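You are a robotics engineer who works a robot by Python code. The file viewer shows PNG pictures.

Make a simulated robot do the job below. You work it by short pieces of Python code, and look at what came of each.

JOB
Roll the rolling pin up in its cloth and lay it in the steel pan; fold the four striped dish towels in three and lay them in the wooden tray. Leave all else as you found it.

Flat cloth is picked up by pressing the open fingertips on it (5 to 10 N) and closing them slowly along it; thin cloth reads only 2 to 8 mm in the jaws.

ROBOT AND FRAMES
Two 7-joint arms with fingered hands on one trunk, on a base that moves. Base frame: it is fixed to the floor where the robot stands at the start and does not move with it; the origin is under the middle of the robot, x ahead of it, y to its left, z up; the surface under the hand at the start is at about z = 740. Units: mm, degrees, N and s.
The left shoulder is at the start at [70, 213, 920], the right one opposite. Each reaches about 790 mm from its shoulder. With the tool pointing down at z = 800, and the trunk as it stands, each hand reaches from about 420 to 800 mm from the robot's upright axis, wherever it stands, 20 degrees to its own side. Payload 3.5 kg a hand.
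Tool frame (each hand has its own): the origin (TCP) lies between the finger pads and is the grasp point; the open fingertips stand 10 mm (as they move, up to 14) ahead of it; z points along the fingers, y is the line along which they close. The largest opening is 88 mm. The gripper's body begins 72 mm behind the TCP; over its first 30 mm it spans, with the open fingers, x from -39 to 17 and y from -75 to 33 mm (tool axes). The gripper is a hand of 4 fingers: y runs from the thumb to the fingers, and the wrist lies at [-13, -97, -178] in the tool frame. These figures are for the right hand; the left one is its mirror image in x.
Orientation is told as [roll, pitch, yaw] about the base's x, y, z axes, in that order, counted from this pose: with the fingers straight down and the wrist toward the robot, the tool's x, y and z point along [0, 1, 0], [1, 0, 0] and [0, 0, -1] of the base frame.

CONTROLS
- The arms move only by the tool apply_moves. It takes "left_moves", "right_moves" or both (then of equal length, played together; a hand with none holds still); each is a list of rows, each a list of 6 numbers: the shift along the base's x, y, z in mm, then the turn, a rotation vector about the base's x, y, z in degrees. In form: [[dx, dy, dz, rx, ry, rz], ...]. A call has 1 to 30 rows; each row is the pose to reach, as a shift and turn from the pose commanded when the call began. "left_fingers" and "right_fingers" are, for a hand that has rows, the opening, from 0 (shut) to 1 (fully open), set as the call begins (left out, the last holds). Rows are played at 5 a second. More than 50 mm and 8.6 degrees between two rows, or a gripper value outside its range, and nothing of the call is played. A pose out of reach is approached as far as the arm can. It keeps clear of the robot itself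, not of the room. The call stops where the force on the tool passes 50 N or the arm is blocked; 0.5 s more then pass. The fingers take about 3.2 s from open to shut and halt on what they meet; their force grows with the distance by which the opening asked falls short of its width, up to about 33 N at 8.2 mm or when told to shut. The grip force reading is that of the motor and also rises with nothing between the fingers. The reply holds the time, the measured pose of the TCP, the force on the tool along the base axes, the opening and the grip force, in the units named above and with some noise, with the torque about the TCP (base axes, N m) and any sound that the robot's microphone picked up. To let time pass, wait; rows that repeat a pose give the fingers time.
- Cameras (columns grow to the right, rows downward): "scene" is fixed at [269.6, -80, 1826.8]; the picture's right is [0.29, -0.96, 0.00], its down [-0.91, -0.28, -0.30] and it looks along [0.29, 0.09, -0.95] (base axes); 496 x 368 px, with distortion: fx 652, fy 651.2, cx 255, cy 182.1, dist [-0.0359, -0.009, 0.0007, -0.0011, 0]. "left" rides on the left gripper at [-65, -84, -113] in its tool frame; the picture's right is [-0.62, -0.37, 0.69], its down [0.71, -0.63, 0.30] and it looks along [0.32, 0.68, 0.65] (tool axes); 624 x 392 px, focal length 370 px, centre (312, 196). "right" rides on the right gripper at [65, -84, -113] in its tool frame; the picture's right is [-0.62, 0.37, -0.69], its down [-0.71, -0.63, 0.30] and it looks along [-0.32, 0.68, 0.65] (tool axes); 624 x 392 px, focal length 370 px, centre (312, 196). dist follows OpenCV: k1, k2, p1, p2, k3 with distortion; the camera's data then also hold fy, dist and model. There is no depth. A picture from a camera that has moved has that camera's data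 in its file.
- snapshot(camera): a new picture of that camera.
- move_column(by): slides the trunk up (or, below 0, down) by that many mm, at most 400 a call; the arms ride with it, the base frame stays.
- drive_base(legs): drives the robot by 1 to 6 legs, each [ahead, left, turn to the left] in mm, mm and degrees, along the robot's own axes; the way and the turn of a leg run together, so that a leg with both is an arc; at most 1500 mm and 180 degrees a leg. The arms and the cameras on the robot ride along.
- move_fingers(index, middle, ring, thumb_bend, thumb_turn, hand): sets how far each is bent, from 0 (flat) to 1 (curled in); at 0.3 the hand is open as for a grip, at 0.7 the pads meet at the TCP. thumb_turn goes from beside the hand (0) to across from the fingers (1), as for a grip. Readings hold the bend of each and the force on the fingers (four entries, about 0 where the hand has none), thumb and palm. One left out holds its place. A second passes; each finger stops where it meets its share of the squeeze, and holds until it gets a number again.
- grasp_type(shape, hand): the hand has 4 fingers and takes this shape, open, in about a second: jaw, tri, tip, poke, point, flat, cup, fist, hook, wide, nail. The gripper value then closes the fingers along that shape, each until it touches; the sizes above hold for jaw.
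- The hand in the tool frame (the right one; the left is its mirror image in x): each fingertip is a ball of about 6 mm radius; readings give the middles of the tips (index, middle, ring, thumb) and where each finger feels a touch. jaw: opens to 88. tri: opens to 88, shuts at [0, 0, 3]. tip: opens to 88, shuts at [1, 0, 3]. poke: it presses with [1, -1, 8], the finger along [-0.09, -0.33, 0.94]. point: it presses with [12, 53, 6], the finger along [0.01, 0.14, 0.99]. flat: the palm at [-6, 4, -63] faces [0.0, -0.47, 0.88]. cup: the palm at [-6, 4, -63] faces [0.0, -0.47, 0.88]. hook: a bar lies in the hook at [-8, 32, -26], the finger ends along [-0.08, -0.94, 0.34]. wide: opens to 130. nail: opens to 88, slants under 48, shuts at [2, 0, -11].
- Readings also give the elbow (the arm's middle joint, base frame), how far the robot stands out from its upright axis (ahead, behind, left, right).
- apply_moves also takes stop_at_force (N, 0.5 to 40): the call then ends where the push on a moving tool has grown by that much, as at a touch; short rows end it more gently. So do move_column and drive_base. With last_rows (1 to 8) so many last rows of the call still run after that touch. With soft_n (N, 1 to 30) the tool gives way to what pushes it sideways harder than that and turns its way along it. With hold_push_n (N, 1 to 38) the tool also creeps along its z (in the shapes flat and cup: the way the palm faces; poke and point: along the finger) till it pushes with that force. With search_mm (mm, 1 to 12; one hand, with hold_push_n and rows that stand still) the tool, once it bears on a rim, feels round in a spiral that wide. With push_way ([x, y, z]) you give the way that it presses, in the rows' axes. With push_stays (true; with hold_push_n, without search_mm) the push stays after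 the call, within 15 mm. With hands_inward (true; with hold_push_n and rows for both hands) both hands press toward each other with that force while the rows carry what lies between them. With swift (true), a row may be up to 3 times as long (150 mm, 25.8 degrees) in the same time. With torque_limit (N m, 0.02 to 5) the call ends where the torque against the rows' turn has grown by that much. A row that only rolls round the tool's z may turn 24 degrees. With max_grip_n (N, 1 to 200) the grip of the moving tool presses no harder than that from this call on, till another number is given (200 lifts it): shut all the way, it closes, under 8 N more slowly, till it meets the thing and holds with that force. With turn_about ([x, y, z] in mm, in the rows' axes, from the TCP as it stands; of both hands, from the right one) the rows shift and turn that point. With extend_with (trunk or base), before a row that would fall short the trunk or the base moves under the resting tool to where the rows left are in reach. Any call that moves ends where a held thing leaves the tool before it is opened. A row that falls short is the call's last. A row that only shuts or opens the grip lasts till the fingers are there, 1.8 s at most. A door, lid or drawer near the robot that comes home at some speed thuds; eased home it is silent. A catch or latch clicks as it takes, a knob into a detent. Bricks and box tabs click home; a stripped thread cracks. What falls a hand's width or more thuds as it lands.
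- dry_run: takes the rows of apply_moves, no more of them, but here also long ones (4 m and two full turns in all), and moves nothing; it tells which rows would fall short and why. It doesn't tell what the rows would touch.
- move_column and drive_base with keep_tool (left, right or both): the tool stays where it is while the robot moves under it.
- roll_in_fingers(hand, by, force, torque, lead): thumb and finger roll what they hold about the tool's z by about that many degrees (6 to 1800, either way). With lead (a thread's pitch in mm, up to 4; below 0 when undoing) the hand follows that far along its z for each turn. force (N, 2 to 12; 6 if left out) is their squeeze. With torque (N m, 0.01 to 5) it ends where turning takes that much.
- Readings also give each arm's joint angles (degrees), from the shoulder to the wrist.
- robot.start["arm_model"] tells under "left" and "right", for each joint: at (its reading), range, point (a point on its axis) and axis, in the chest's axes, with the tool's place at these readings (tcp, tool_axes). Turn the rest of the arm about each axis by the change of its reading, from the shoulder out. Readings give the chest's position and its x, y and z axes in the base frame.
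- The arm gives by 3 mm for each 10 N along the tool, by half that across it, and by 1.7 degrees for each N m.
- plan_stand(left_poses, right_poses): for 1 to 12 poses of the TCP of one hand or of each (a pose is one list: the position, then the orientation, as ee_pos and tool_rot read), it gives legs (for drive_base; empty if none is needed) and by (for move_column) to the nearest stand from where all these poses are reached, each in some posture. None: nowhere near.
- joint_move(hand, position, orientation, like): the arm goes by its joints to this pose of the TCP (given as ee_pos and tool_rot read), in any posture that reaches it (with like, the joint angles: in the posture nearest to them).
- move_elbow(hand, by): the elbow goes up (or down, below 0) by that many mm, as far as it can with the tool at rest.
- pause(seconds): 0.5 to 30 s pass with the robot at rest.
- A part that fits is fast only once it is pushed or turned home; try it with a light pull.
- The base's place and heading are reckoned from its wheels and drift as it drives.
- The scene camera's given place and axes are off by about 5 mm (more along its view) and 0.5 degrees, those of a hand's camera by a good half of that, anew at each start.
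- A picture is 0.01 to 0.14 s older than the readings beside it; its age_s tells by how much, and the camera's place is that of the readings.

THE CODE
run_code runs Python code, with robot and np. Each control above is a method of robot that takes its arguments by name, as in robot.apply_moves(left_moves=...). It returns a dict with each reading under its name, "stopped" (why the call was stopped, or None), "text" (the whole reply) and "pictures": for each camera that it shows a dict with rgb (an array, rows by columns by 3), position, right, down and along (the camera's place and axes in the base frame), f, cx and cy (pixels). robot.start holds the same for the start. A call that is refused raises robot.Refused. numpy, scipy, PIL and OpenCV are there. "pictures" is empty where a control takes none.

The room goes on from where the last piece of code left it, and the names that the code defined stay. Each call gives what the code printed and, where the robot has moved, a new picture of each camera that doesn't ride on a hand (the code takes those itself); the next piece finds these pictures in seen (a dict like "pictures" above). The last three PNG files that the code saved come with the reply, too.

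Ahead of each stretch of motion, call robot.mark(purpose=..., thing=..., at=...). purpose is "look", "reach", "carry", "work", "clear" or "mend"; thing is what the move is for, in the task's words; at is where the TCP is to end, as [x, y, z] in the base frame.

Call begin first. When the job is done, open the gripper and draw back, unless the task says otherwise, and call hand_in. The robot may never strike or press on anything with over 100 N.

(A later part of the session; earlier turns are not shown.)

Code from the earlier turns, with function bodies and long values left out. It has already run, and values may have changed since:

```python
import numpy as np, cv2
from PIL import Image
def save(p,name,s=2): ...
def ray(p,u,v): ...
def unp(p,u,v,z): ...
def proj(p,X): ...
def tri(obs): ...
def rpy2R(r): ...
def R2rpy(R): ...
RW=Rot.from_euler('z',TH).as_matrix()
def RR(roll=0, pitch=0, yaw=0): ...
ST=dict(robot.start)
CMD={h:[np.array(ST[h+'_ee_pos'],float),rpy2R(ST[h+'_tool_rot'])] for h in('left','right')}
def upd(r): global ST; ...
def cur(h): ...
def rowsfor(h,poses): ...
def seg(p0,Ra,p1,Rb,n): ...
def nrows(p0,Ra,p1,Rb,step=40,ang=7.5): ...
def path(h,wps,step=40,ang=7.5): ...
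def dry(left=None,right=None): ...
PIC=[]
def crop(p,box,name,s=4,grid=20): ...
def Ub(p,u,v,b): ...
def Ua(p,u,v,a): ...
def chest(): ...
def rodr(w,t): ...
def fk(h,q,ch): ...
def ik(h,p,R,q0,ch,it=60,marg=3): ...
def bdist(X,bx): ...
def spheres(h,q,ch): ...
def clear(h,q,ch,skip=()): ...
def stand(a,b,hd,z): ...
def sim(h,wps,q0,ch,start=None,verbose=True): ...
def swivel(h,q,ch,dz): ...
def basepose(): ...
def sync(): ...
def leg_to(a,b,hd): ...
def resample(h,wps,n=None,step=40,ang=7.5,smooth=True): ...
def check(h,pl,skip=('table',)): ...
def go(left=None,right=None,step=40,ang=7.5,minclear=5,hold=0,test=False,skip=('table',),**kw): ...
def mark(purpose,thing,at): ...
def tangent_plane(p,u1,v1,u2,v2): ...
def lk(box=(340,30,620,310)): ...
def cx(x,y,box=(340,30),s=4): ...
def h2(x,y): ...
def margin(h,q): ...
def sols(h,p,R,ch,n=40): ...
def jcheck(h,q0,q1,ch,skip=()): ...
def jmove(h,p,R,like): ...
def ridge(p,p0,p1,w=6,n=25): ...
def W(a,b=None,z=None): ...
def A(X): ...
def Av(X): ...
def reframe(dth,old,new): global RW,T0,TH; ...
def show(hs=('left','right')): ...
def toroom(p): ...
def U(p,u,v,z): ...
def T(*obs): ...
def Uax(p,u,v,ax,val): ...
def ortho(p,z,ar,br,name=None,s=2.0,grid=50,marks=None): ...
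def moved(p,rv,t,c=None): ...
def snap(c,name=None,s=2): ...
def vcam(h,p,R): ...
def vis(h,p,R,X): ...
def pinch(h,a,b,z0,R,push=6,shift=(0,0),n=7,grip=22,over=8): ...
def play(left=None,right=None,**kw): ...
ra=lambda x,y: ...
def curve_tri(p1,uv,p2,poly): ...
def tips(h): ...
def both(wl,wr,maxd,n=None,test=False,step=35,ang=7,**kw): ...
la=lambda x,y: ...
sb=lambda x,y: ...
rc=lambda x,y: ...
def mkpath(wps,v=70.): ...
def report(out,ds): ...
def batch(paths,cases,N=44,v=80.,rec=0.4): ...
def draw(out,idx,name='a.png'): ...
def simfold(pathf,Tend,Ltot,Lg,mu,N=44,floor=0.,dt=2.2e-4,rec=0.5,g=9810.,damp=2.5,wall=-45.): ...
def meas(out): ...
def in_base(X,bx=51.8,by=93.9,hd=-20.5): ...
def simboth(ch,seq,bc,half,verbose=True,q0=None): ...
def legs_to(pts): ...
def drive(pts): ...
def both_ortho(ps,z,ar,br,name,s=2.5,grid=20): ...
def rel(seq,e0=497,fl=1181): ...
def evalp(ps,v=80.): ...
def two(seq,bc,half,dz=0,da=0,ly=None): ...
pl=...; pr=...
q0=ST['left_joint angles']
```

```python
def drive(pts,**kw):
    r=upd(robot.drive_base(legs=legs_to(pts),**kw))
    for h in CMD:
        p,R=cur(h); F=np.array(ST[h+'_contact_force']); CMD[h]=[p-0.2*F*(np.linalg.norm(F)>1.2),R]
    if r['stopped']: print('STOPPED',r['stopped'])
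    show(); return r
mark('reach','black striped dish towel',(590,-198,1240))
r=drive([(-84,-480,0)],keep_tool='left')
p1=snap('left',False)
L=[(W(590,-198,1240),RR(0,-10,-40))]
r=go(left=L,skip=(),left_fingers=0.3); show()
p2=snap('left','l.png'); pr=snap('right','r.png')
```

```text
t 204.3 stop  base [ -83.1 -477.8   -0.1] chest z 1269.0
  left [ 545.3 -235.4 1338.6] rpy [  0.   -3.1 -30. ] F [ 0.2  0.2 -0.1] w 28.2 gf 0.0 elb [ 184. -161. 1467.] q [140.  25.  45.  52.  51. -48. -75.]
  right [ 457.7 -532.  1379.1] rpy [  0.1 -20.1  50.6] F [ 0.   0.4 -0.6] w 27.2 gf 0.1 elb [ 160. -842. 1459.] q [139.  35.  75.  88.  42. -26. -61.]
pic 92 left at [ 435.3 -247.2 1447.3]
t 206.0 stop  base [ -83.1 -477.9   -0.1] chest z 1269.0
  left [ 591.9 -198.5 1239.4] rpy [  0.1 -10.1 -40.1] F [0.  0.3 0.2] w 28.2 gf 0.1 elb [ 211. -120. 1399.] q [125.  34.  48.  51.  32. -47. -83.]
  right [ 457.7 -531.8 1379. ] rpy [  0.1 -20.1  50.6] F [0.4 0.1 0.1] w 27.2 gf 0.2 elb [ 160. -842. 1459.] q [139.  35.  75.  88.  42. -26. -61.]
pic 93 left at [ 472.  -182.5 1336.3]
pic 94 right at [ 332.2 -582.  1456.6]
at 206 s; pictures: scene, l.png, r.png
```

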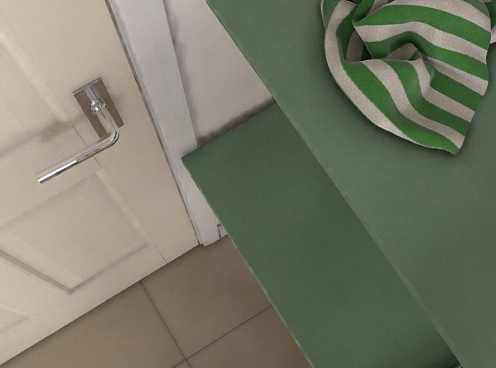

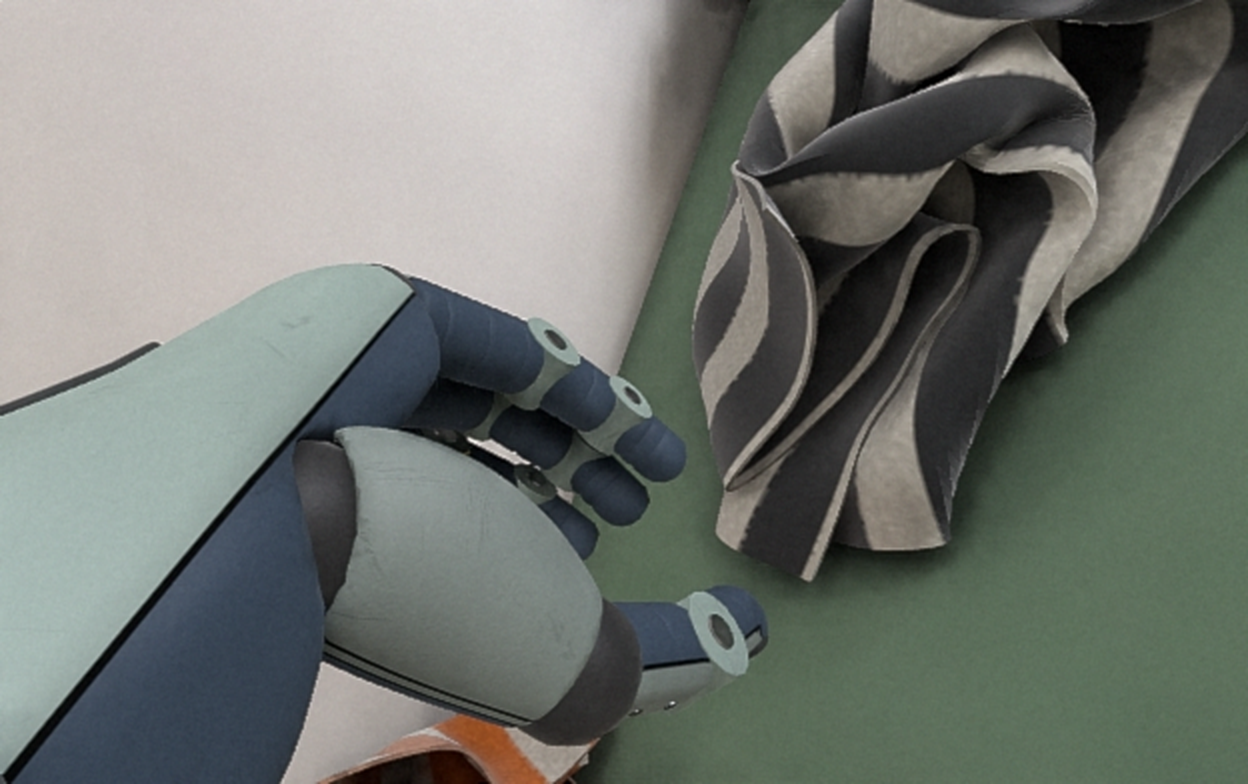

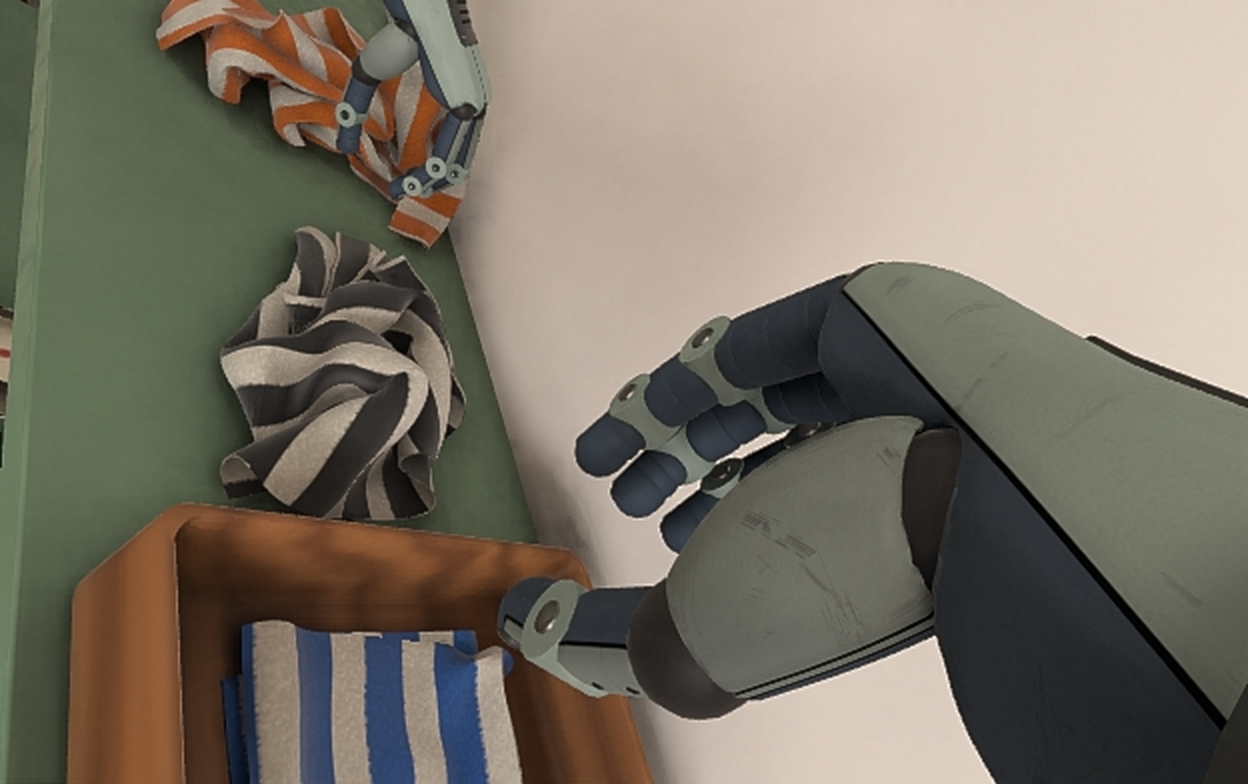

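```python
crop(p1,(360,220,520,350),'c1.png',6); crop(p2,(340,180,500,310),'c2.png',6); crop(pr,(130,100,230,170),'c3.png',9)
```

```text
at 206 s; pictures: c1.png, c2.png, c3.png
```

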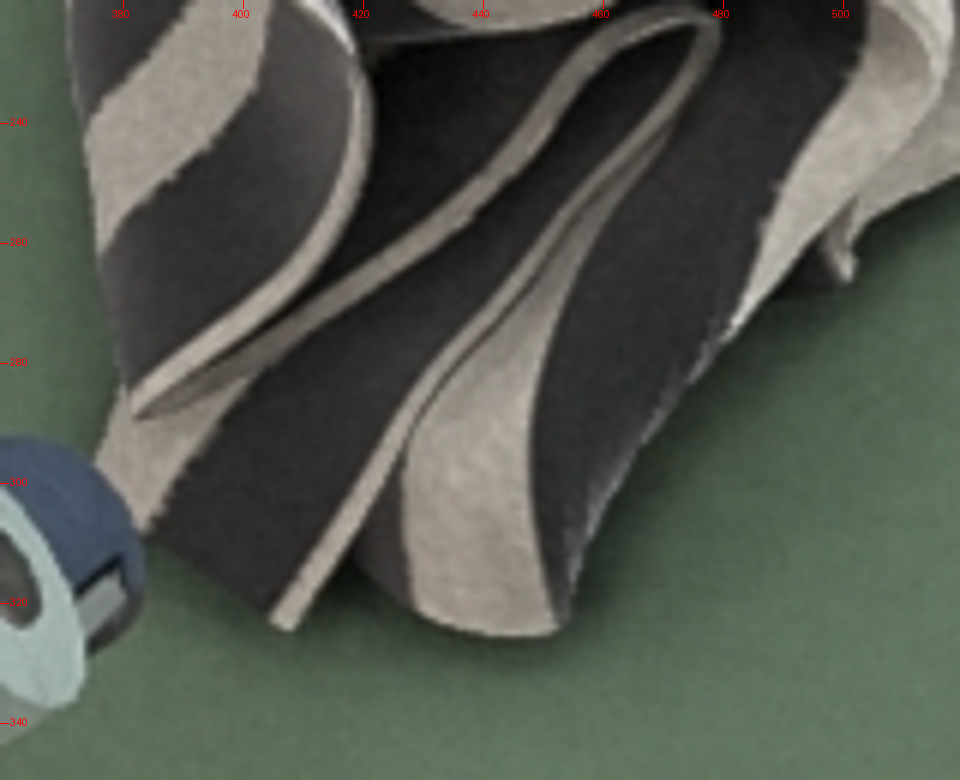

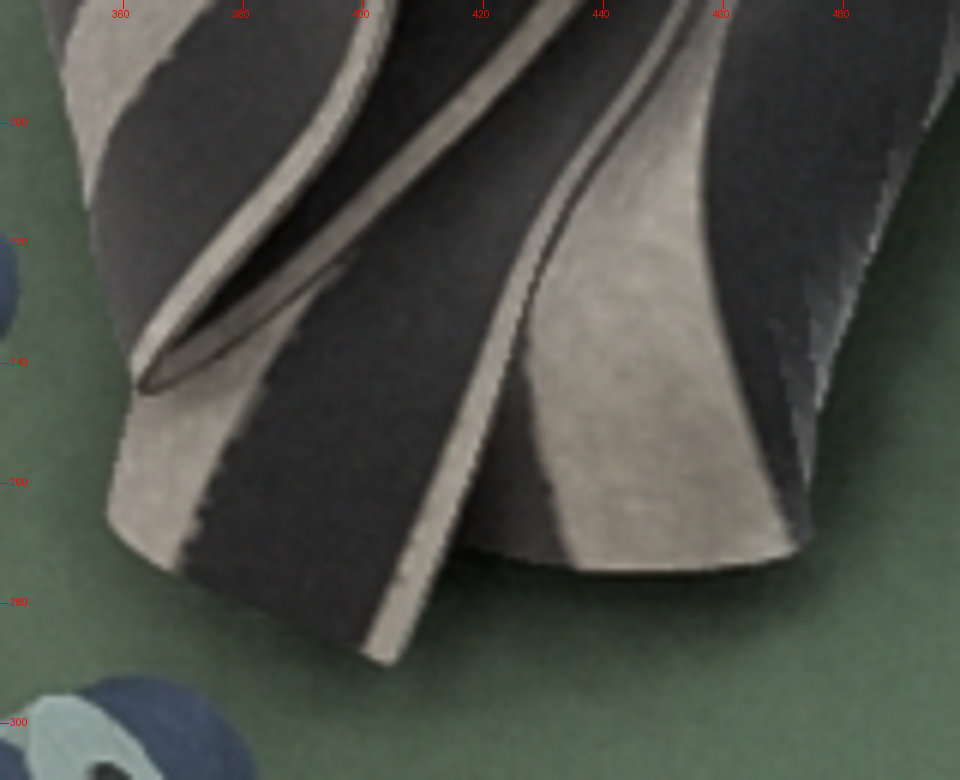

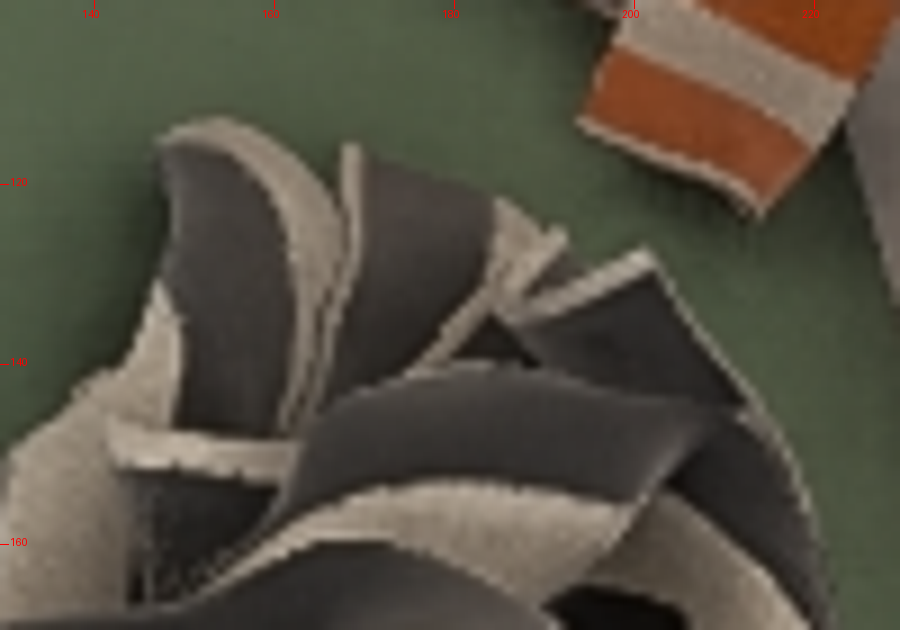

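```python
print('corner',T((p1,408,324.5),(p2,405,290.5)),T((p1,408,324.5),(p2,405,290.5),(pr,167.8,115.5)))
print('pleat',T((p1,381.5,288),(p2,362.5,244.5)),T((p1,381.5,288),(p2,362.5,244.5),(pr,191.5,125.2)))
print('b/w',T((p1,384,308),(p2,369,274.5)),T((p1,384,308),(p2,369,274.5),(pr,184.5,121.5)))
print('under w/b',T((p1,429,321),(p2,435.5,274)))
print('under lobe',T((p1,452,324),(p2,472,271)))
print('c2',T((p1,419,229),(p2,398.5,119.5),(pr,201.5,127.5)))
print('loop',T((p1,479,224),(p2,489,116)))
print(tips('left'))
```

```text
corner (array([ 603.9, -203.3, 1176.4]), [array([-0.4,  0. ]), array([ 0.5, -0.1])]) (array([ 601. , -203. , 1176.3]), [array([2.4, 2.1]), array([4.7, 1.6]), array([3.8, 0.4])])
pleat (array([ 628.6, -221.5, 1191.9]), [array([-0.4,  0.1]), array([ 0.4, -0.1])]) (array([ 623.9, -220.9, 1193.2]), [array([2.8, 2.6]), array([4.5, 0.7]), array([4.1, 0.1])])
b/w (array([ 625.4, -206.7, 1183.5]), [array([-0.4,  0.1]), array([ 0.5, -0.1])]) (array([ 622.8, -206.4, 1182.7]), [array([2.4, 1.9]), array([4.5, 1.5]), array([3.8, 0.1])])
under w/b (array([ 586.2, -214. , 1179.2]), [array([0., 0.]), array([-0.1,  0. ])])
under lobe (array([ 571.2, -219.3, 1174.1]), [array([0.3, 0.1]), array([-0.6,  0.1])])
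c2 (array([ 588.3, -273. , 1231. ]), [array([-1.7, -0.3]), array([-1.3, -1.1]), array([-1.6,  0.1])])
loop (array([ 568.7, -293.7, 1191.5]), [array([0.2, 0. ]), array([-0.4,  0.1])])
[[ 604.5 -216.1 1240. ]
 [ 612.5 -203.3 1239.5]
 [ 622.4 -193.3 1243.5]
 [ 576.9 -186.4 1234. ]]
at 206 s; pictures: none, as the robot has not moved
```

```python
mark('reach','black striped dish towel',(607,-209,1185))
Rp=RR(0,-8,-36)
r=go(left=[(W(604,-207,1200),Rp)],step=20,skip=('shelf',),left_fingers=0.24)
p3=snap('left','l0.png'); print(tips('left'))
r=pinch('left',606.5,-209,1185,Rp,push=5,n=6)
p4=snap('left','l.png'); pr=snap('right',False); crop(pr,(120,60,260,180),'r.png',6)
```

```text
pic 95 left at [ 485.4 -201.6 1300.7]
[[ 613.7 -220.1 1199.2]
 [ 620.7 -209.1 1198.2]
 [ 630.6 -198.3 1202.4]
 [ 590.  -197.1 1195.6]]
STOPPED stopped in row 5 (left hand): the force on the tool changed by as much as was asked; the commanded pose now lies on the row's line, as far along as the tool got
touch at [ 606.  -208.6 1184.8] stopped
t 211.0 stop  base [ -83.1 -477.9   -0.1] chest z 1269.0
  left [ 605.7 -209.5 1183. ] rpy [  0.3  -8.2 -36.1] F [ 0.8 -0.1  3.5] w 0.0 gf 21.7 elb [ 224. -122. 1378.] q [119.  34.  48.  54.  29. -38. -79.]
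pic 96 left at [ 487.4 -204.2 1282.9]
pic 97 right at [ 331.7 -582.6 1456.7]
at 211 s; pictures: scene, l0.png, l.png, r.png
```

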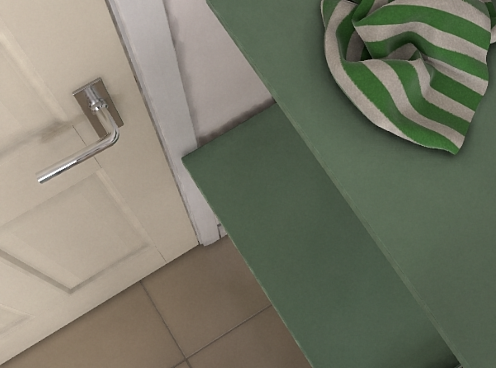

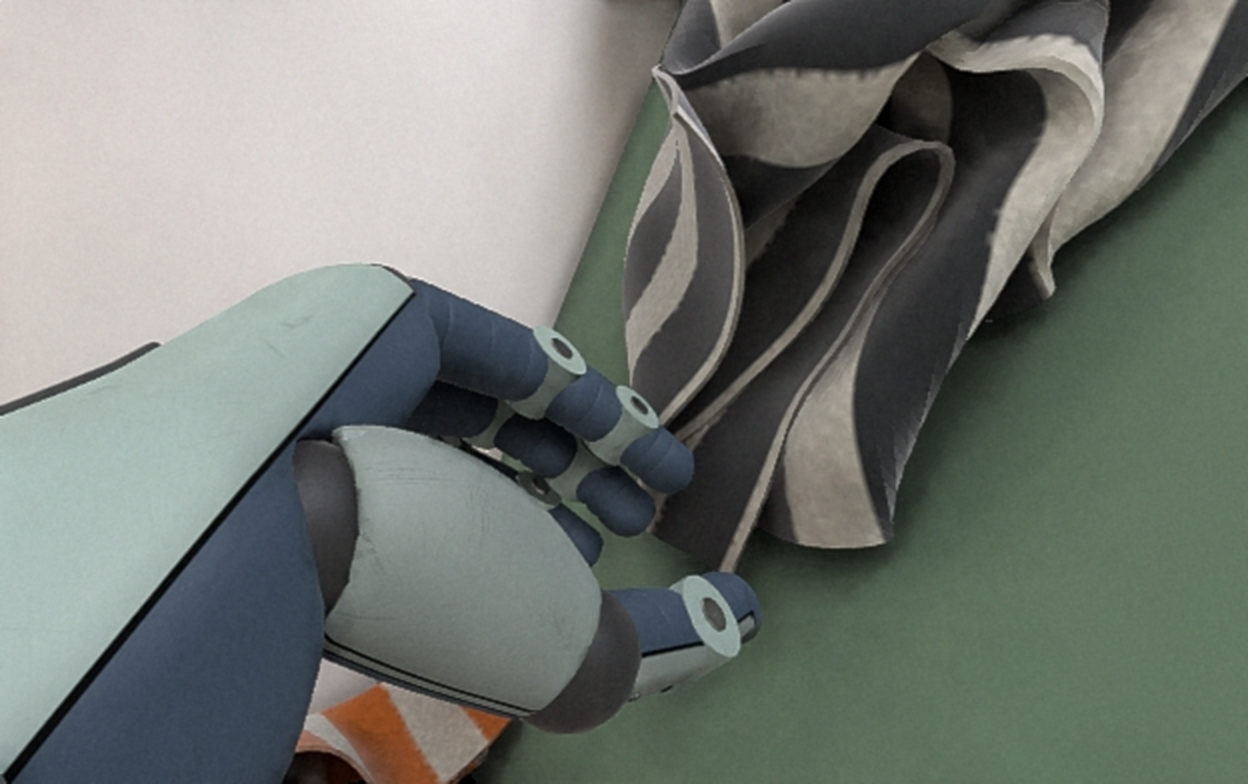

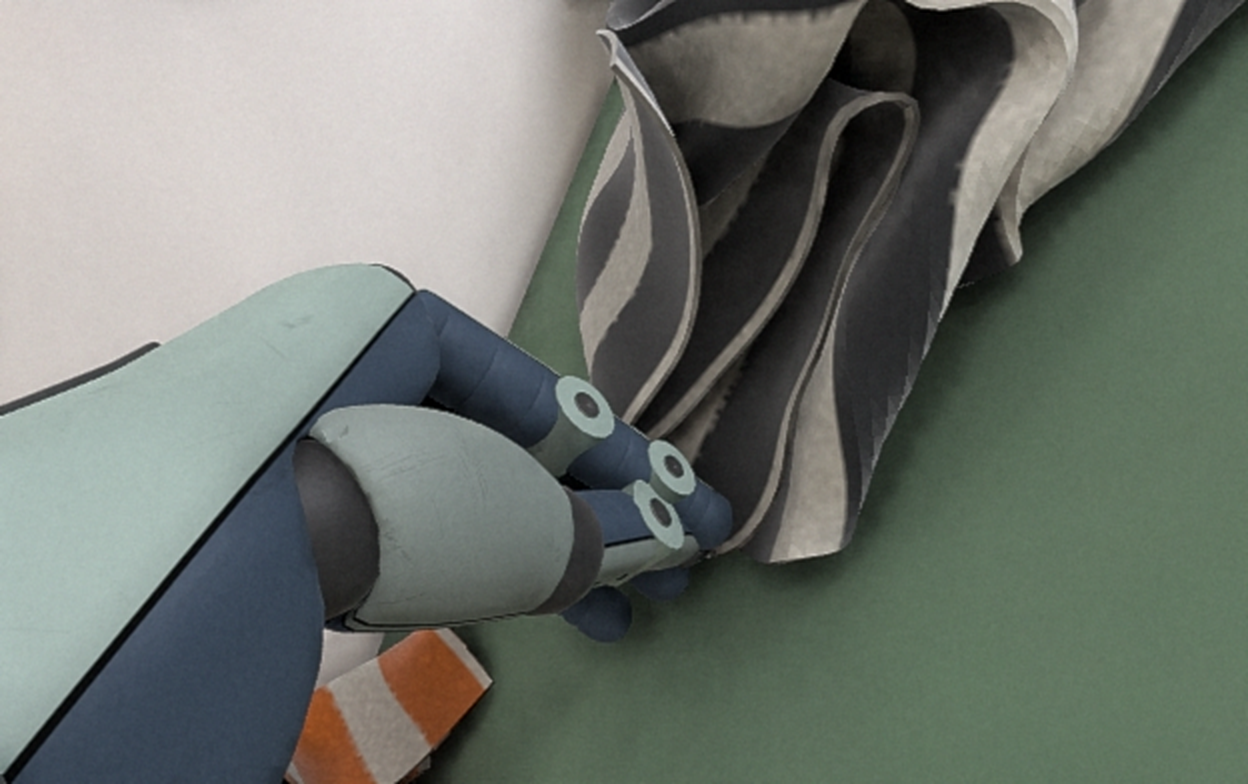

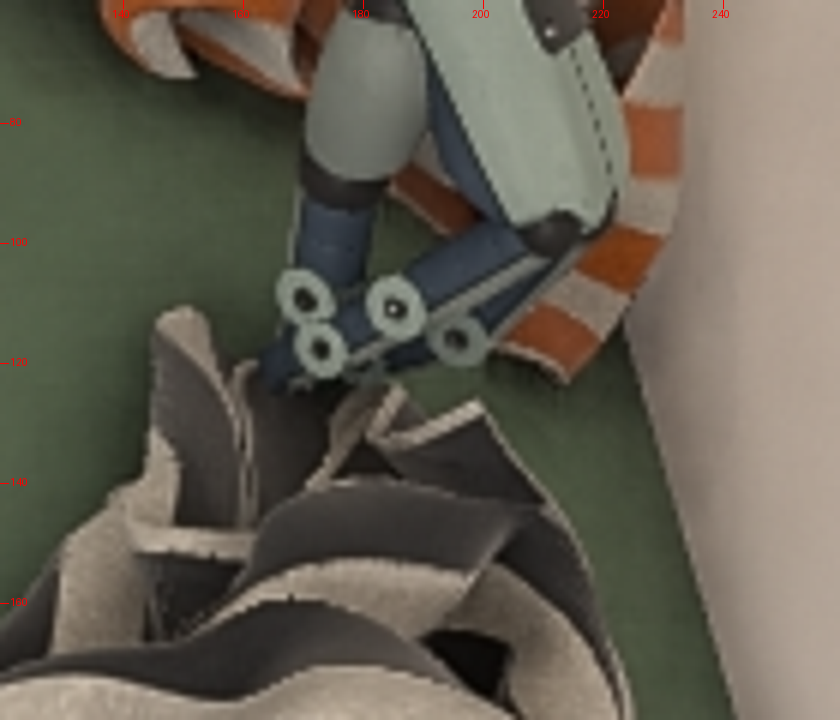

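```python
mark('carry','black striped dish towel',(595,-222,1250))
r=go(left=[(W(604,-211,1205),Rp),(W(595,-222,1250),RR(0,-12,-38))],step=15,skip=('shelf',)); show(['left'])
p4=snap('left','l.png'); pr=snap('right',False); crop(pr,(110,20,270,180),'r.png',5)
print(ST['left_fingertips'],ST['left_finger forces'])
```

```text
t 212.5 stop  base [ -83.1 -477.9   -0.1] chest z 1269.0
  left [ 595.6 -221.1 1249.2] rpy [  0.  -12.1 -37.9] F [ 0.2  0.2 -0.1] w 0.0 gf 2.7 elb [ 207. -119. 1405.] q [126.  35.  49.  56.  31. -42. -78.]
pic 98 left at [ 472.4 -207.6 1342.6]
pic 99 right at [ 331.9 -581.9 1456.7]
[[-6.3, 2.8, 3.1], [10.6, 0.8, 3.8], [22.8, 2.3, 0.0], [0.9, -1.3, 1.1]] [0.0, 0.0, 0.1, 0.0, 0.0, 0.0]
at 213 s; pictures: scene, l.png, r.png
```

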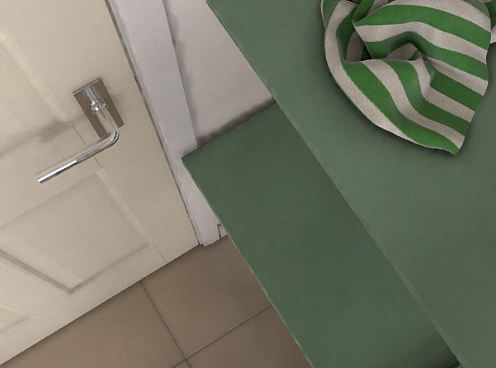

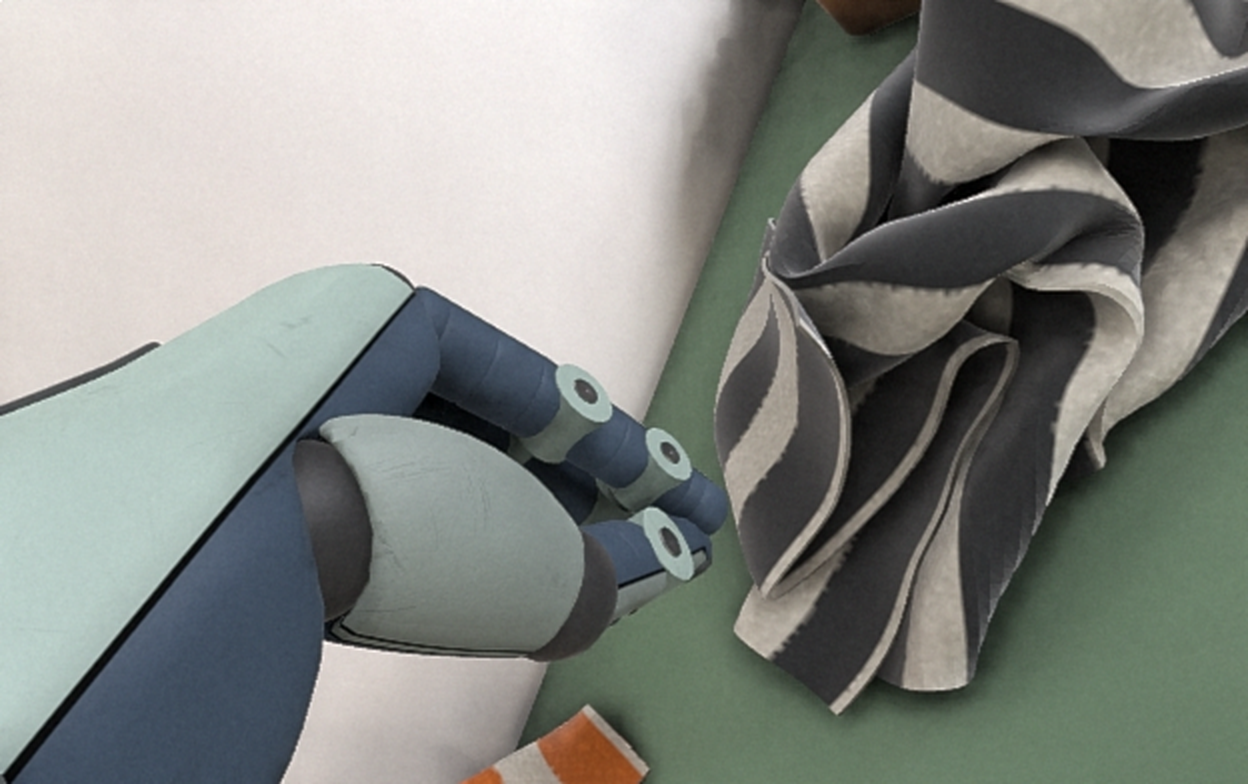

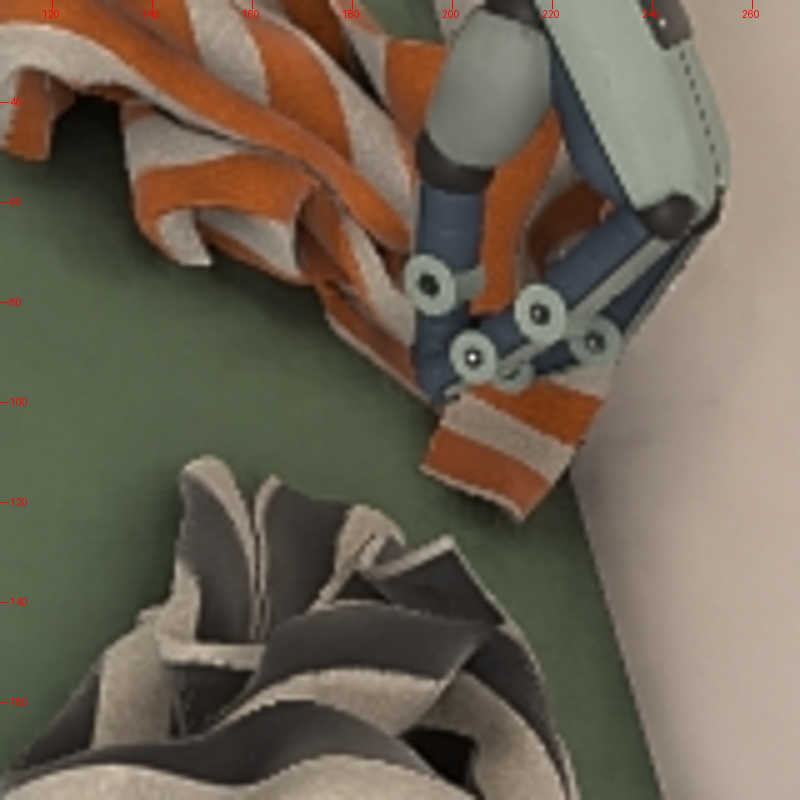

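```python
p5=PIC[96]
crop(p4,(350,100,470,250),'c1.png',7); crop(p3,(300,10,420,160),'c2.png',7); crop(p1,(365,125,485,275),'c3.png',7)
```

```text
at 213 s; pictures: c1.png, c2.png, c3.png
```

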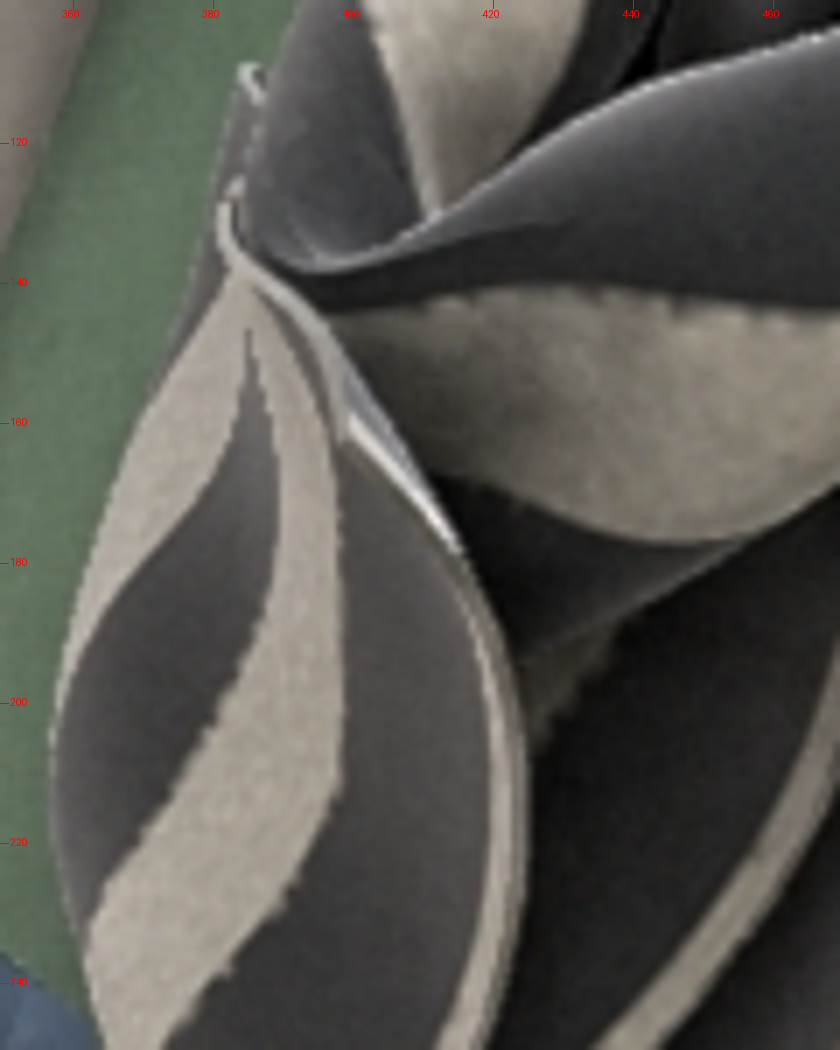

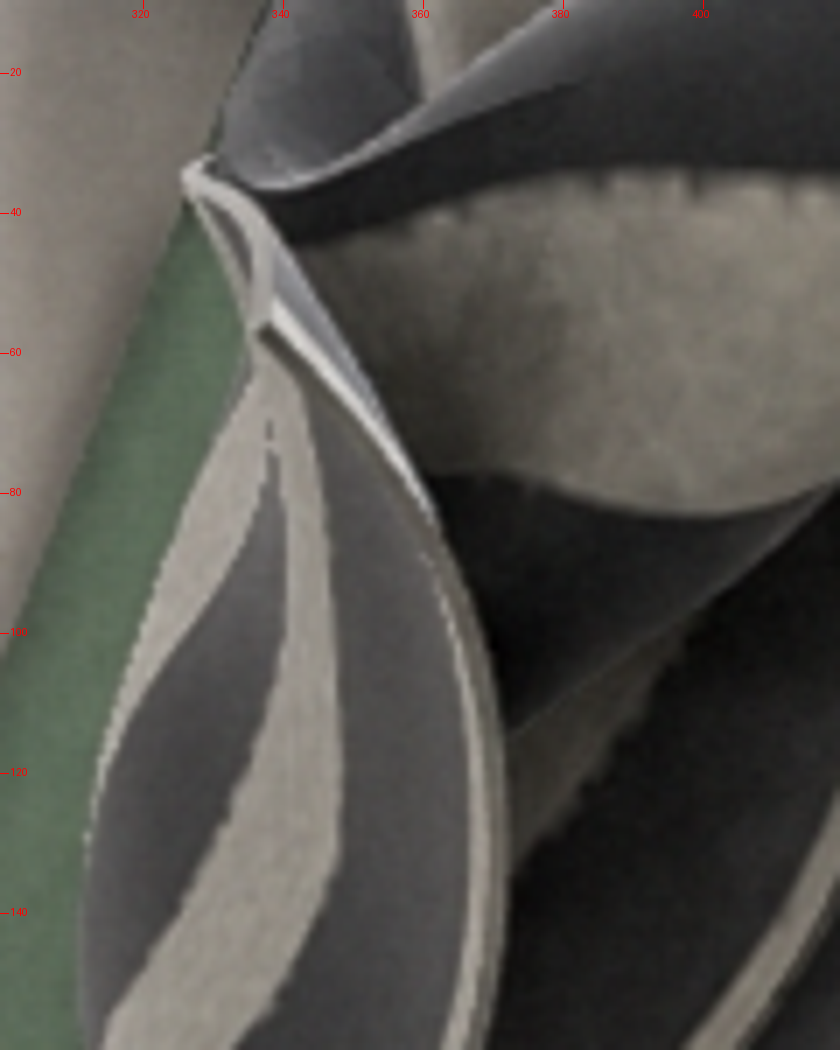

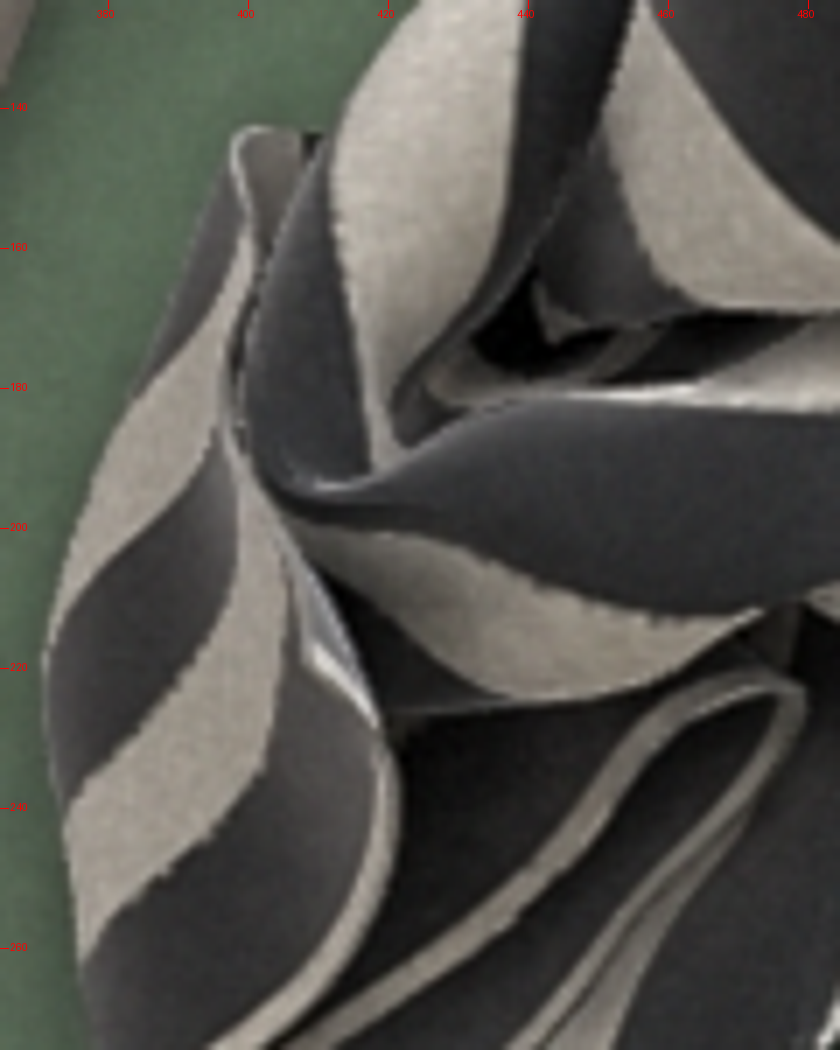

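```python
print('c2',T((p4,398.5,162),(p3,336.5,56),(p1,408.5,220)))
print('c2+r',T((p4,398.5,162),(p3,336.5,56),(p1,408.5,220),(pr,199.5+4,127)))
print('knee',T((p4,396,138),(p3,340,36),(p1,412,194.5)))
print('edge',T((p4,382,131),(p3,326,35),(p1,396.5,186)))
print('w/b on band',T((p4,411.5,131),(p3,360,25),(p1,418,191)))
h4=[(416,179),(422,192),(424,210),(422,232),(414,250),(400,272),(384,296)]
h3=[(336.5,56),(350,68),(362,85),(368,105),(370,130),(367,155),(355,180),(335,208)]
h1=[(408.5,220),(419,229),(421,242),(418,256),(410,268),(397,277),(382,288)]
for u,v in h3:
    best=None
    for z in np.arange(1180,1245,0.5):
        X=U(p3,u,v,z); q=proj(p1,X[None])[0]
        H=np.array(h1,float); d=min(np.linalg.norm(H[i]+(H[i+1]-H[i])*t-q) for i in range(len(H)-1) for t in np.linspace(0,1,12))
        if best is None or d<best[0]: best=(d,X)
    print((u,v),np.round(best[0],1),np.round(best[1]))
```

```text
c2 (array([ 590.2, -275.5, 1239.7]), [array([-3.3, -2.9]), array([2.4, 2.2]), array([0.8, 1. ])])
c2+r (array([ 590. , -275.7, 1238.6]), [array([-1.2, -2.1]), array([5.1, 3.5]), array([2.1, 1.2]), array([ 2.4, -0.5])])
knee (array([ 602.3, -293.6, 1233.8]), [array([-0.1, -3.2]), array([4.7, 0.4]), array([-2.8,  1.7])])
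edge (array([ 616. , -298.8, 1233.9]), [array([-2.3, -1.1]), array([2. , 0.7]), array([0.4, 0.5])])
w/b on band (array([ 598.5, -298.9, 1230.4]), [array([-2.1, -3. ]), array([1.1, 2.7]), array([0.7, 0.9])])
(336.5, 56) 0.4 [ 590. -275. 1241.]
(350, 68) 0.2 [ 589. -275. 1234.]
(362, 85) 0.0 [ 588. -271. 1228.]
(368, 105) 0.2 [ 604. -276. 1210.]
(370, 130) 0.2 [ 594. -262. 1212.]
(367, 155) 0.2 [ 597. -254. 1206.]
(355, 180) 0.4 [ 604. -244. 1203.]
(335, 208) 0.3 [ 616. -232. 1198.]
at 213 s; pictures: none, as the robot has not moved
```

```python
C2=np.array([590,-275.5,1240.]); wd=np.array([.73,-.68,0]); nn=np.array([.68,.73,0])
for pit,yaw in ((-22,47),(-28,45),(-18,45)):
    Rg=RR(0,pit,yaw); Rr_=RW.T@Rg
    G=C2+wd*9+np.array([0,0,-10])+nn*2
    P=G-Rr_[:,2]*45
    print(pit,yaw,np.round(G),np.round(P))
    print(go(right=[(W(*P),Rg),(W(*G),Rg)],test=True,skip=('shelf',)), vis('right',W(*P),Rg,[C2,C2-[0,0,15]]))
for p_,rp in (((470,-170,1320),(0,-25,-65)),((500,-160,1300),(0,-20,-55)),((450,-190,1310),(0,-28,-60))):
    print(p_,vis('left',W(*p_),RR(*rp),[C2,C2+[0,0,40],C2+[-30,-30,40]]),np.round(proj(vcam('left',W(*p_),RR(*rp)),C2[None])),go(left=[(W(*p_),RR(*rp))],test=True,skip=()))
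```

```text
-22 47 [ 598. -280. 1230.] [ 586. -292. 1272.]
check right 9 rows (np.float64(8.978185321289672), (79, 'trayL', 'w7'), array([111., -20.,  52.,  28.,  15., -25., -46.]))
right hand would fall short: row 8, 9 (row 8: the arm would meet the robot's body; short by 6.0 mm and 0.0 degrees; no clear posture reaches the last pose from here; it does with the base 100.0 mm ahead and 0.0 to the left; it does with the tool turned by [4.0, -30.0, 0.0] degrees about the base axes; with extend_with the robot looks for a place from which the rows are in reach)
False [ True  True]
-28 45 [ 598. -280. 1230.] [ 583. -295. 1270.]
check right 9 rows (np.float64(0.2780598933783151), (71, 'trayL', 'w6'), array([108., -17.,  67.,  32.,  22., -14., -60.]))
True [ True  True]
-18 45 [ 598. -280. 1230.] [ 588. -290. 1273.]
check right 9 rows (np.float64(22.152943365880912), (74, 'trayL', 'w7'), array([112., -20.,  53.,  28.,  21., -28., -47.]))
right hand would fall short: row 8, 9 (row 8: the arm would meet the robot's body; short by 28.0 mm and 0.0 degrees; no clear posture reaches the last pose from here; it does with the base 100.0 mm ahead and 0.0 to the left; it does with the tool turned by [3.0, -30.0, 0.0] degrees about the base axes; with extend_with the robot looks for a place from which the rows are in reach)
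False [ True  True]
check left 4 rows (np.float64(0.10896593985777844), (131, 'shelf', 'palm'), array([141.,  55.,  46.,  66.,  29., -69., -96.]))
(470, -170, 1320) [ True  True  True] [[338. 253.]] True
check left 4 rows (np.float64(0.04723593811431565), (127, 'shelf', 'palm'), array([140.,  52.,  44.,  65.,  31., -59., -93.]))
(500, -160, 1300) [ True  True  True] [[351. 185.]] True
check left 5 rows (np.float64(0.07204978657863634), (125, 'shelf', 'palm'), array([145.,  64.,  50.,  83.,  31., -54., -92.]))
(450, -190, 1310) [ True  True  True] [[326. 267.]] True
at 213 s; pictures: scene
```

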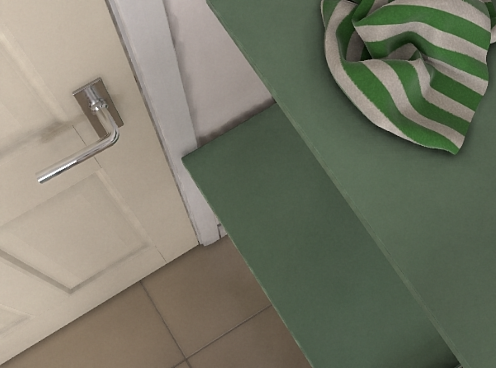

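```python
Rg=RR(0,-30,45); Rr_=RW.T@Rg
G=C2+wd*9+np.array([0,0,-10])+nn*2; P=G-Rr_[:,2]*42
mark('reach','black striped dish towel',P)
L=[(W(570,-185,1285),RR(0,-15,-45)),(W(485,-150,1310),RR(0,-22,-62))]
Rr=[(W(500,-420,1345),RR(0,-27,47)),(W(*P),Rg)]
r=go(left=L,right=Rr,skip=(),step=32,left_fingers=0.42,right_fingers=0.18); show()
pl=snap('left','l.png'); pr=snap('right','r.png'); print(tips('right'))
```

```text
t 215.1 stop  base [ -83.1 -477.9   -0.1] chest z 1269.3
  left [ 485.2 -149.1 1309.6] rpy [  0.  -22.  -61.7] F [-0.1 -0.1  0. ] w 35.7 gf 0.0 elb [ 131.  -49. 1409.] q [141.  52.  41.  62.  26. -69. -94.]
  right [ 582.6 -295.  1266. ] rpy [  0.1 -30.1  45.2] F [ 0.4  0.3 -0.3] w 16.7 gf 0.0 elb [ 255. -630. 1381.] q [114.  -7.  70.  49.  22.  -7. -57.]
pic 100 left at [ 371.4  -74.4 1383.1]
pic 101 right at [ 444.5 -341.  1322.3]
[[ 588.3 -281.8 1271. ]
 [ 598.6 -291.5 1271.4]
 [ 607.2 -301.7 1273.5]
 [ 574.9 -302.9 1256.3]]
at 215 s; pictures: scene, l.png, r.png
```

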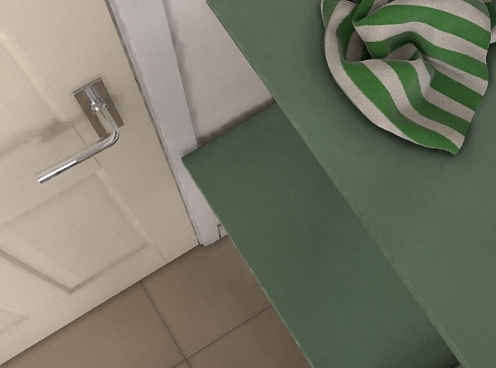

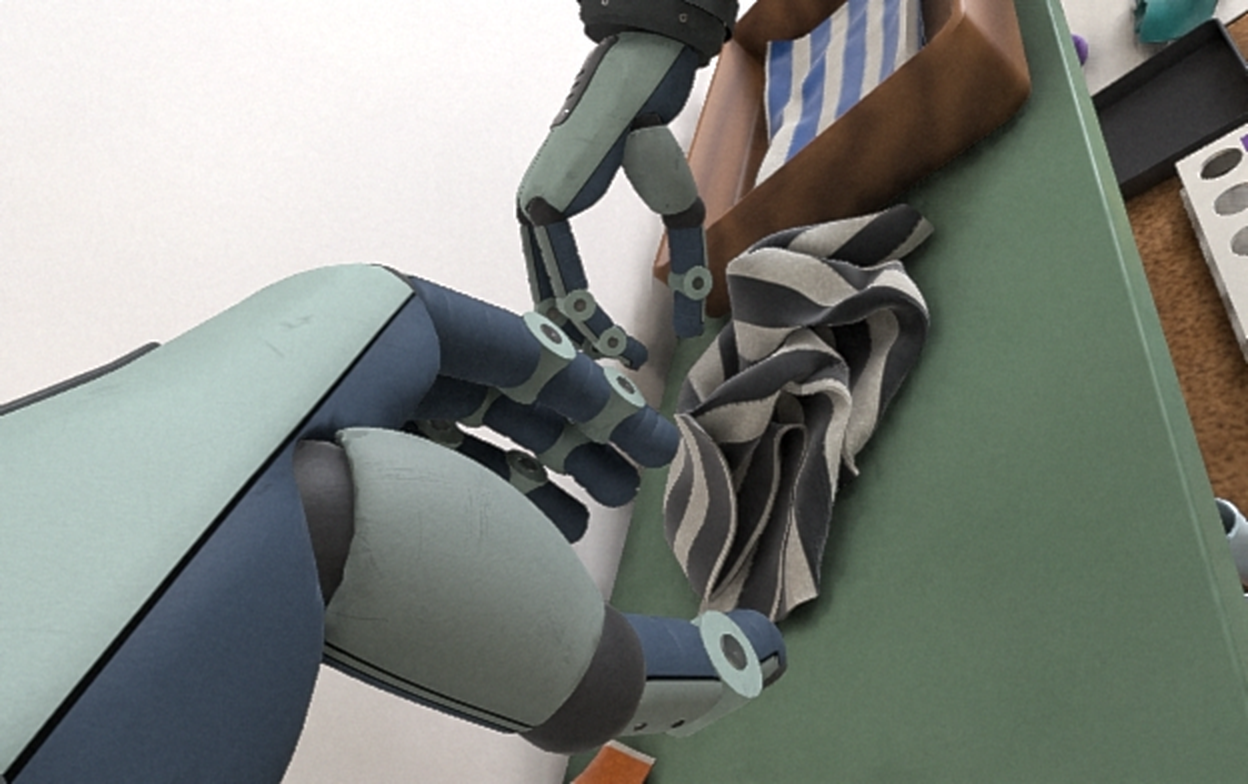

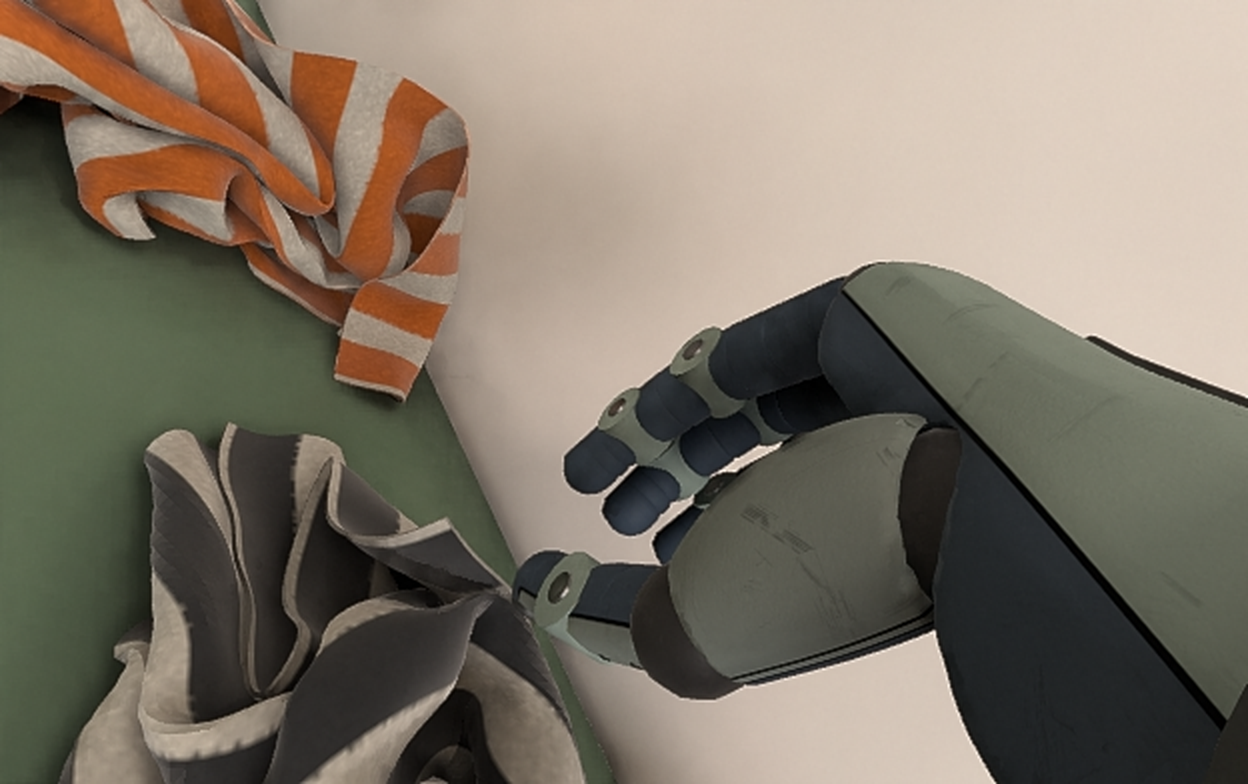

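```python
from PIL import ImageDraw
def overlay(p,box,name,pts,s=7):
    crop(p,box,name,s); I=Image.open(name); d=ImageDraw.Draw(I)
    for X,c in pts:
        u,v=proj(p,np.array(X,float)[None])[0]; x=(u-box[0]+.5)*s; y=(v-box[1]+.5)*s; d.ellipse([x-4,y-4,x+4,y+4],outline=c,width=2)
    I.save(name)
tp=tips('right')
overlay(pl,(280,130,400,260),'c1.png',[(C2,'cyan')]+[(t,'yellow') for t in tp])
overlay(pr,(170,210,310,340),'c2.png',[(C2,'cyan')]+[(t,'yellow') for t in tp])
print(T((pr,223.5,259),(PIC[99],199.5,127)))
print(T((pr,223.5,259),(p4,398.5,162)))
```

```text
(array([ 589.1, -270.3, 1231.2]), [array([-1.9,  1.7]), array([ 0.8, -0.6])])
(array([ 585.8, -273.1, 1237.7]), [array([ 6. , -1.2]), array([5.4, 3.2])])
at 215 s; pictures: c1.png, c2.png
```

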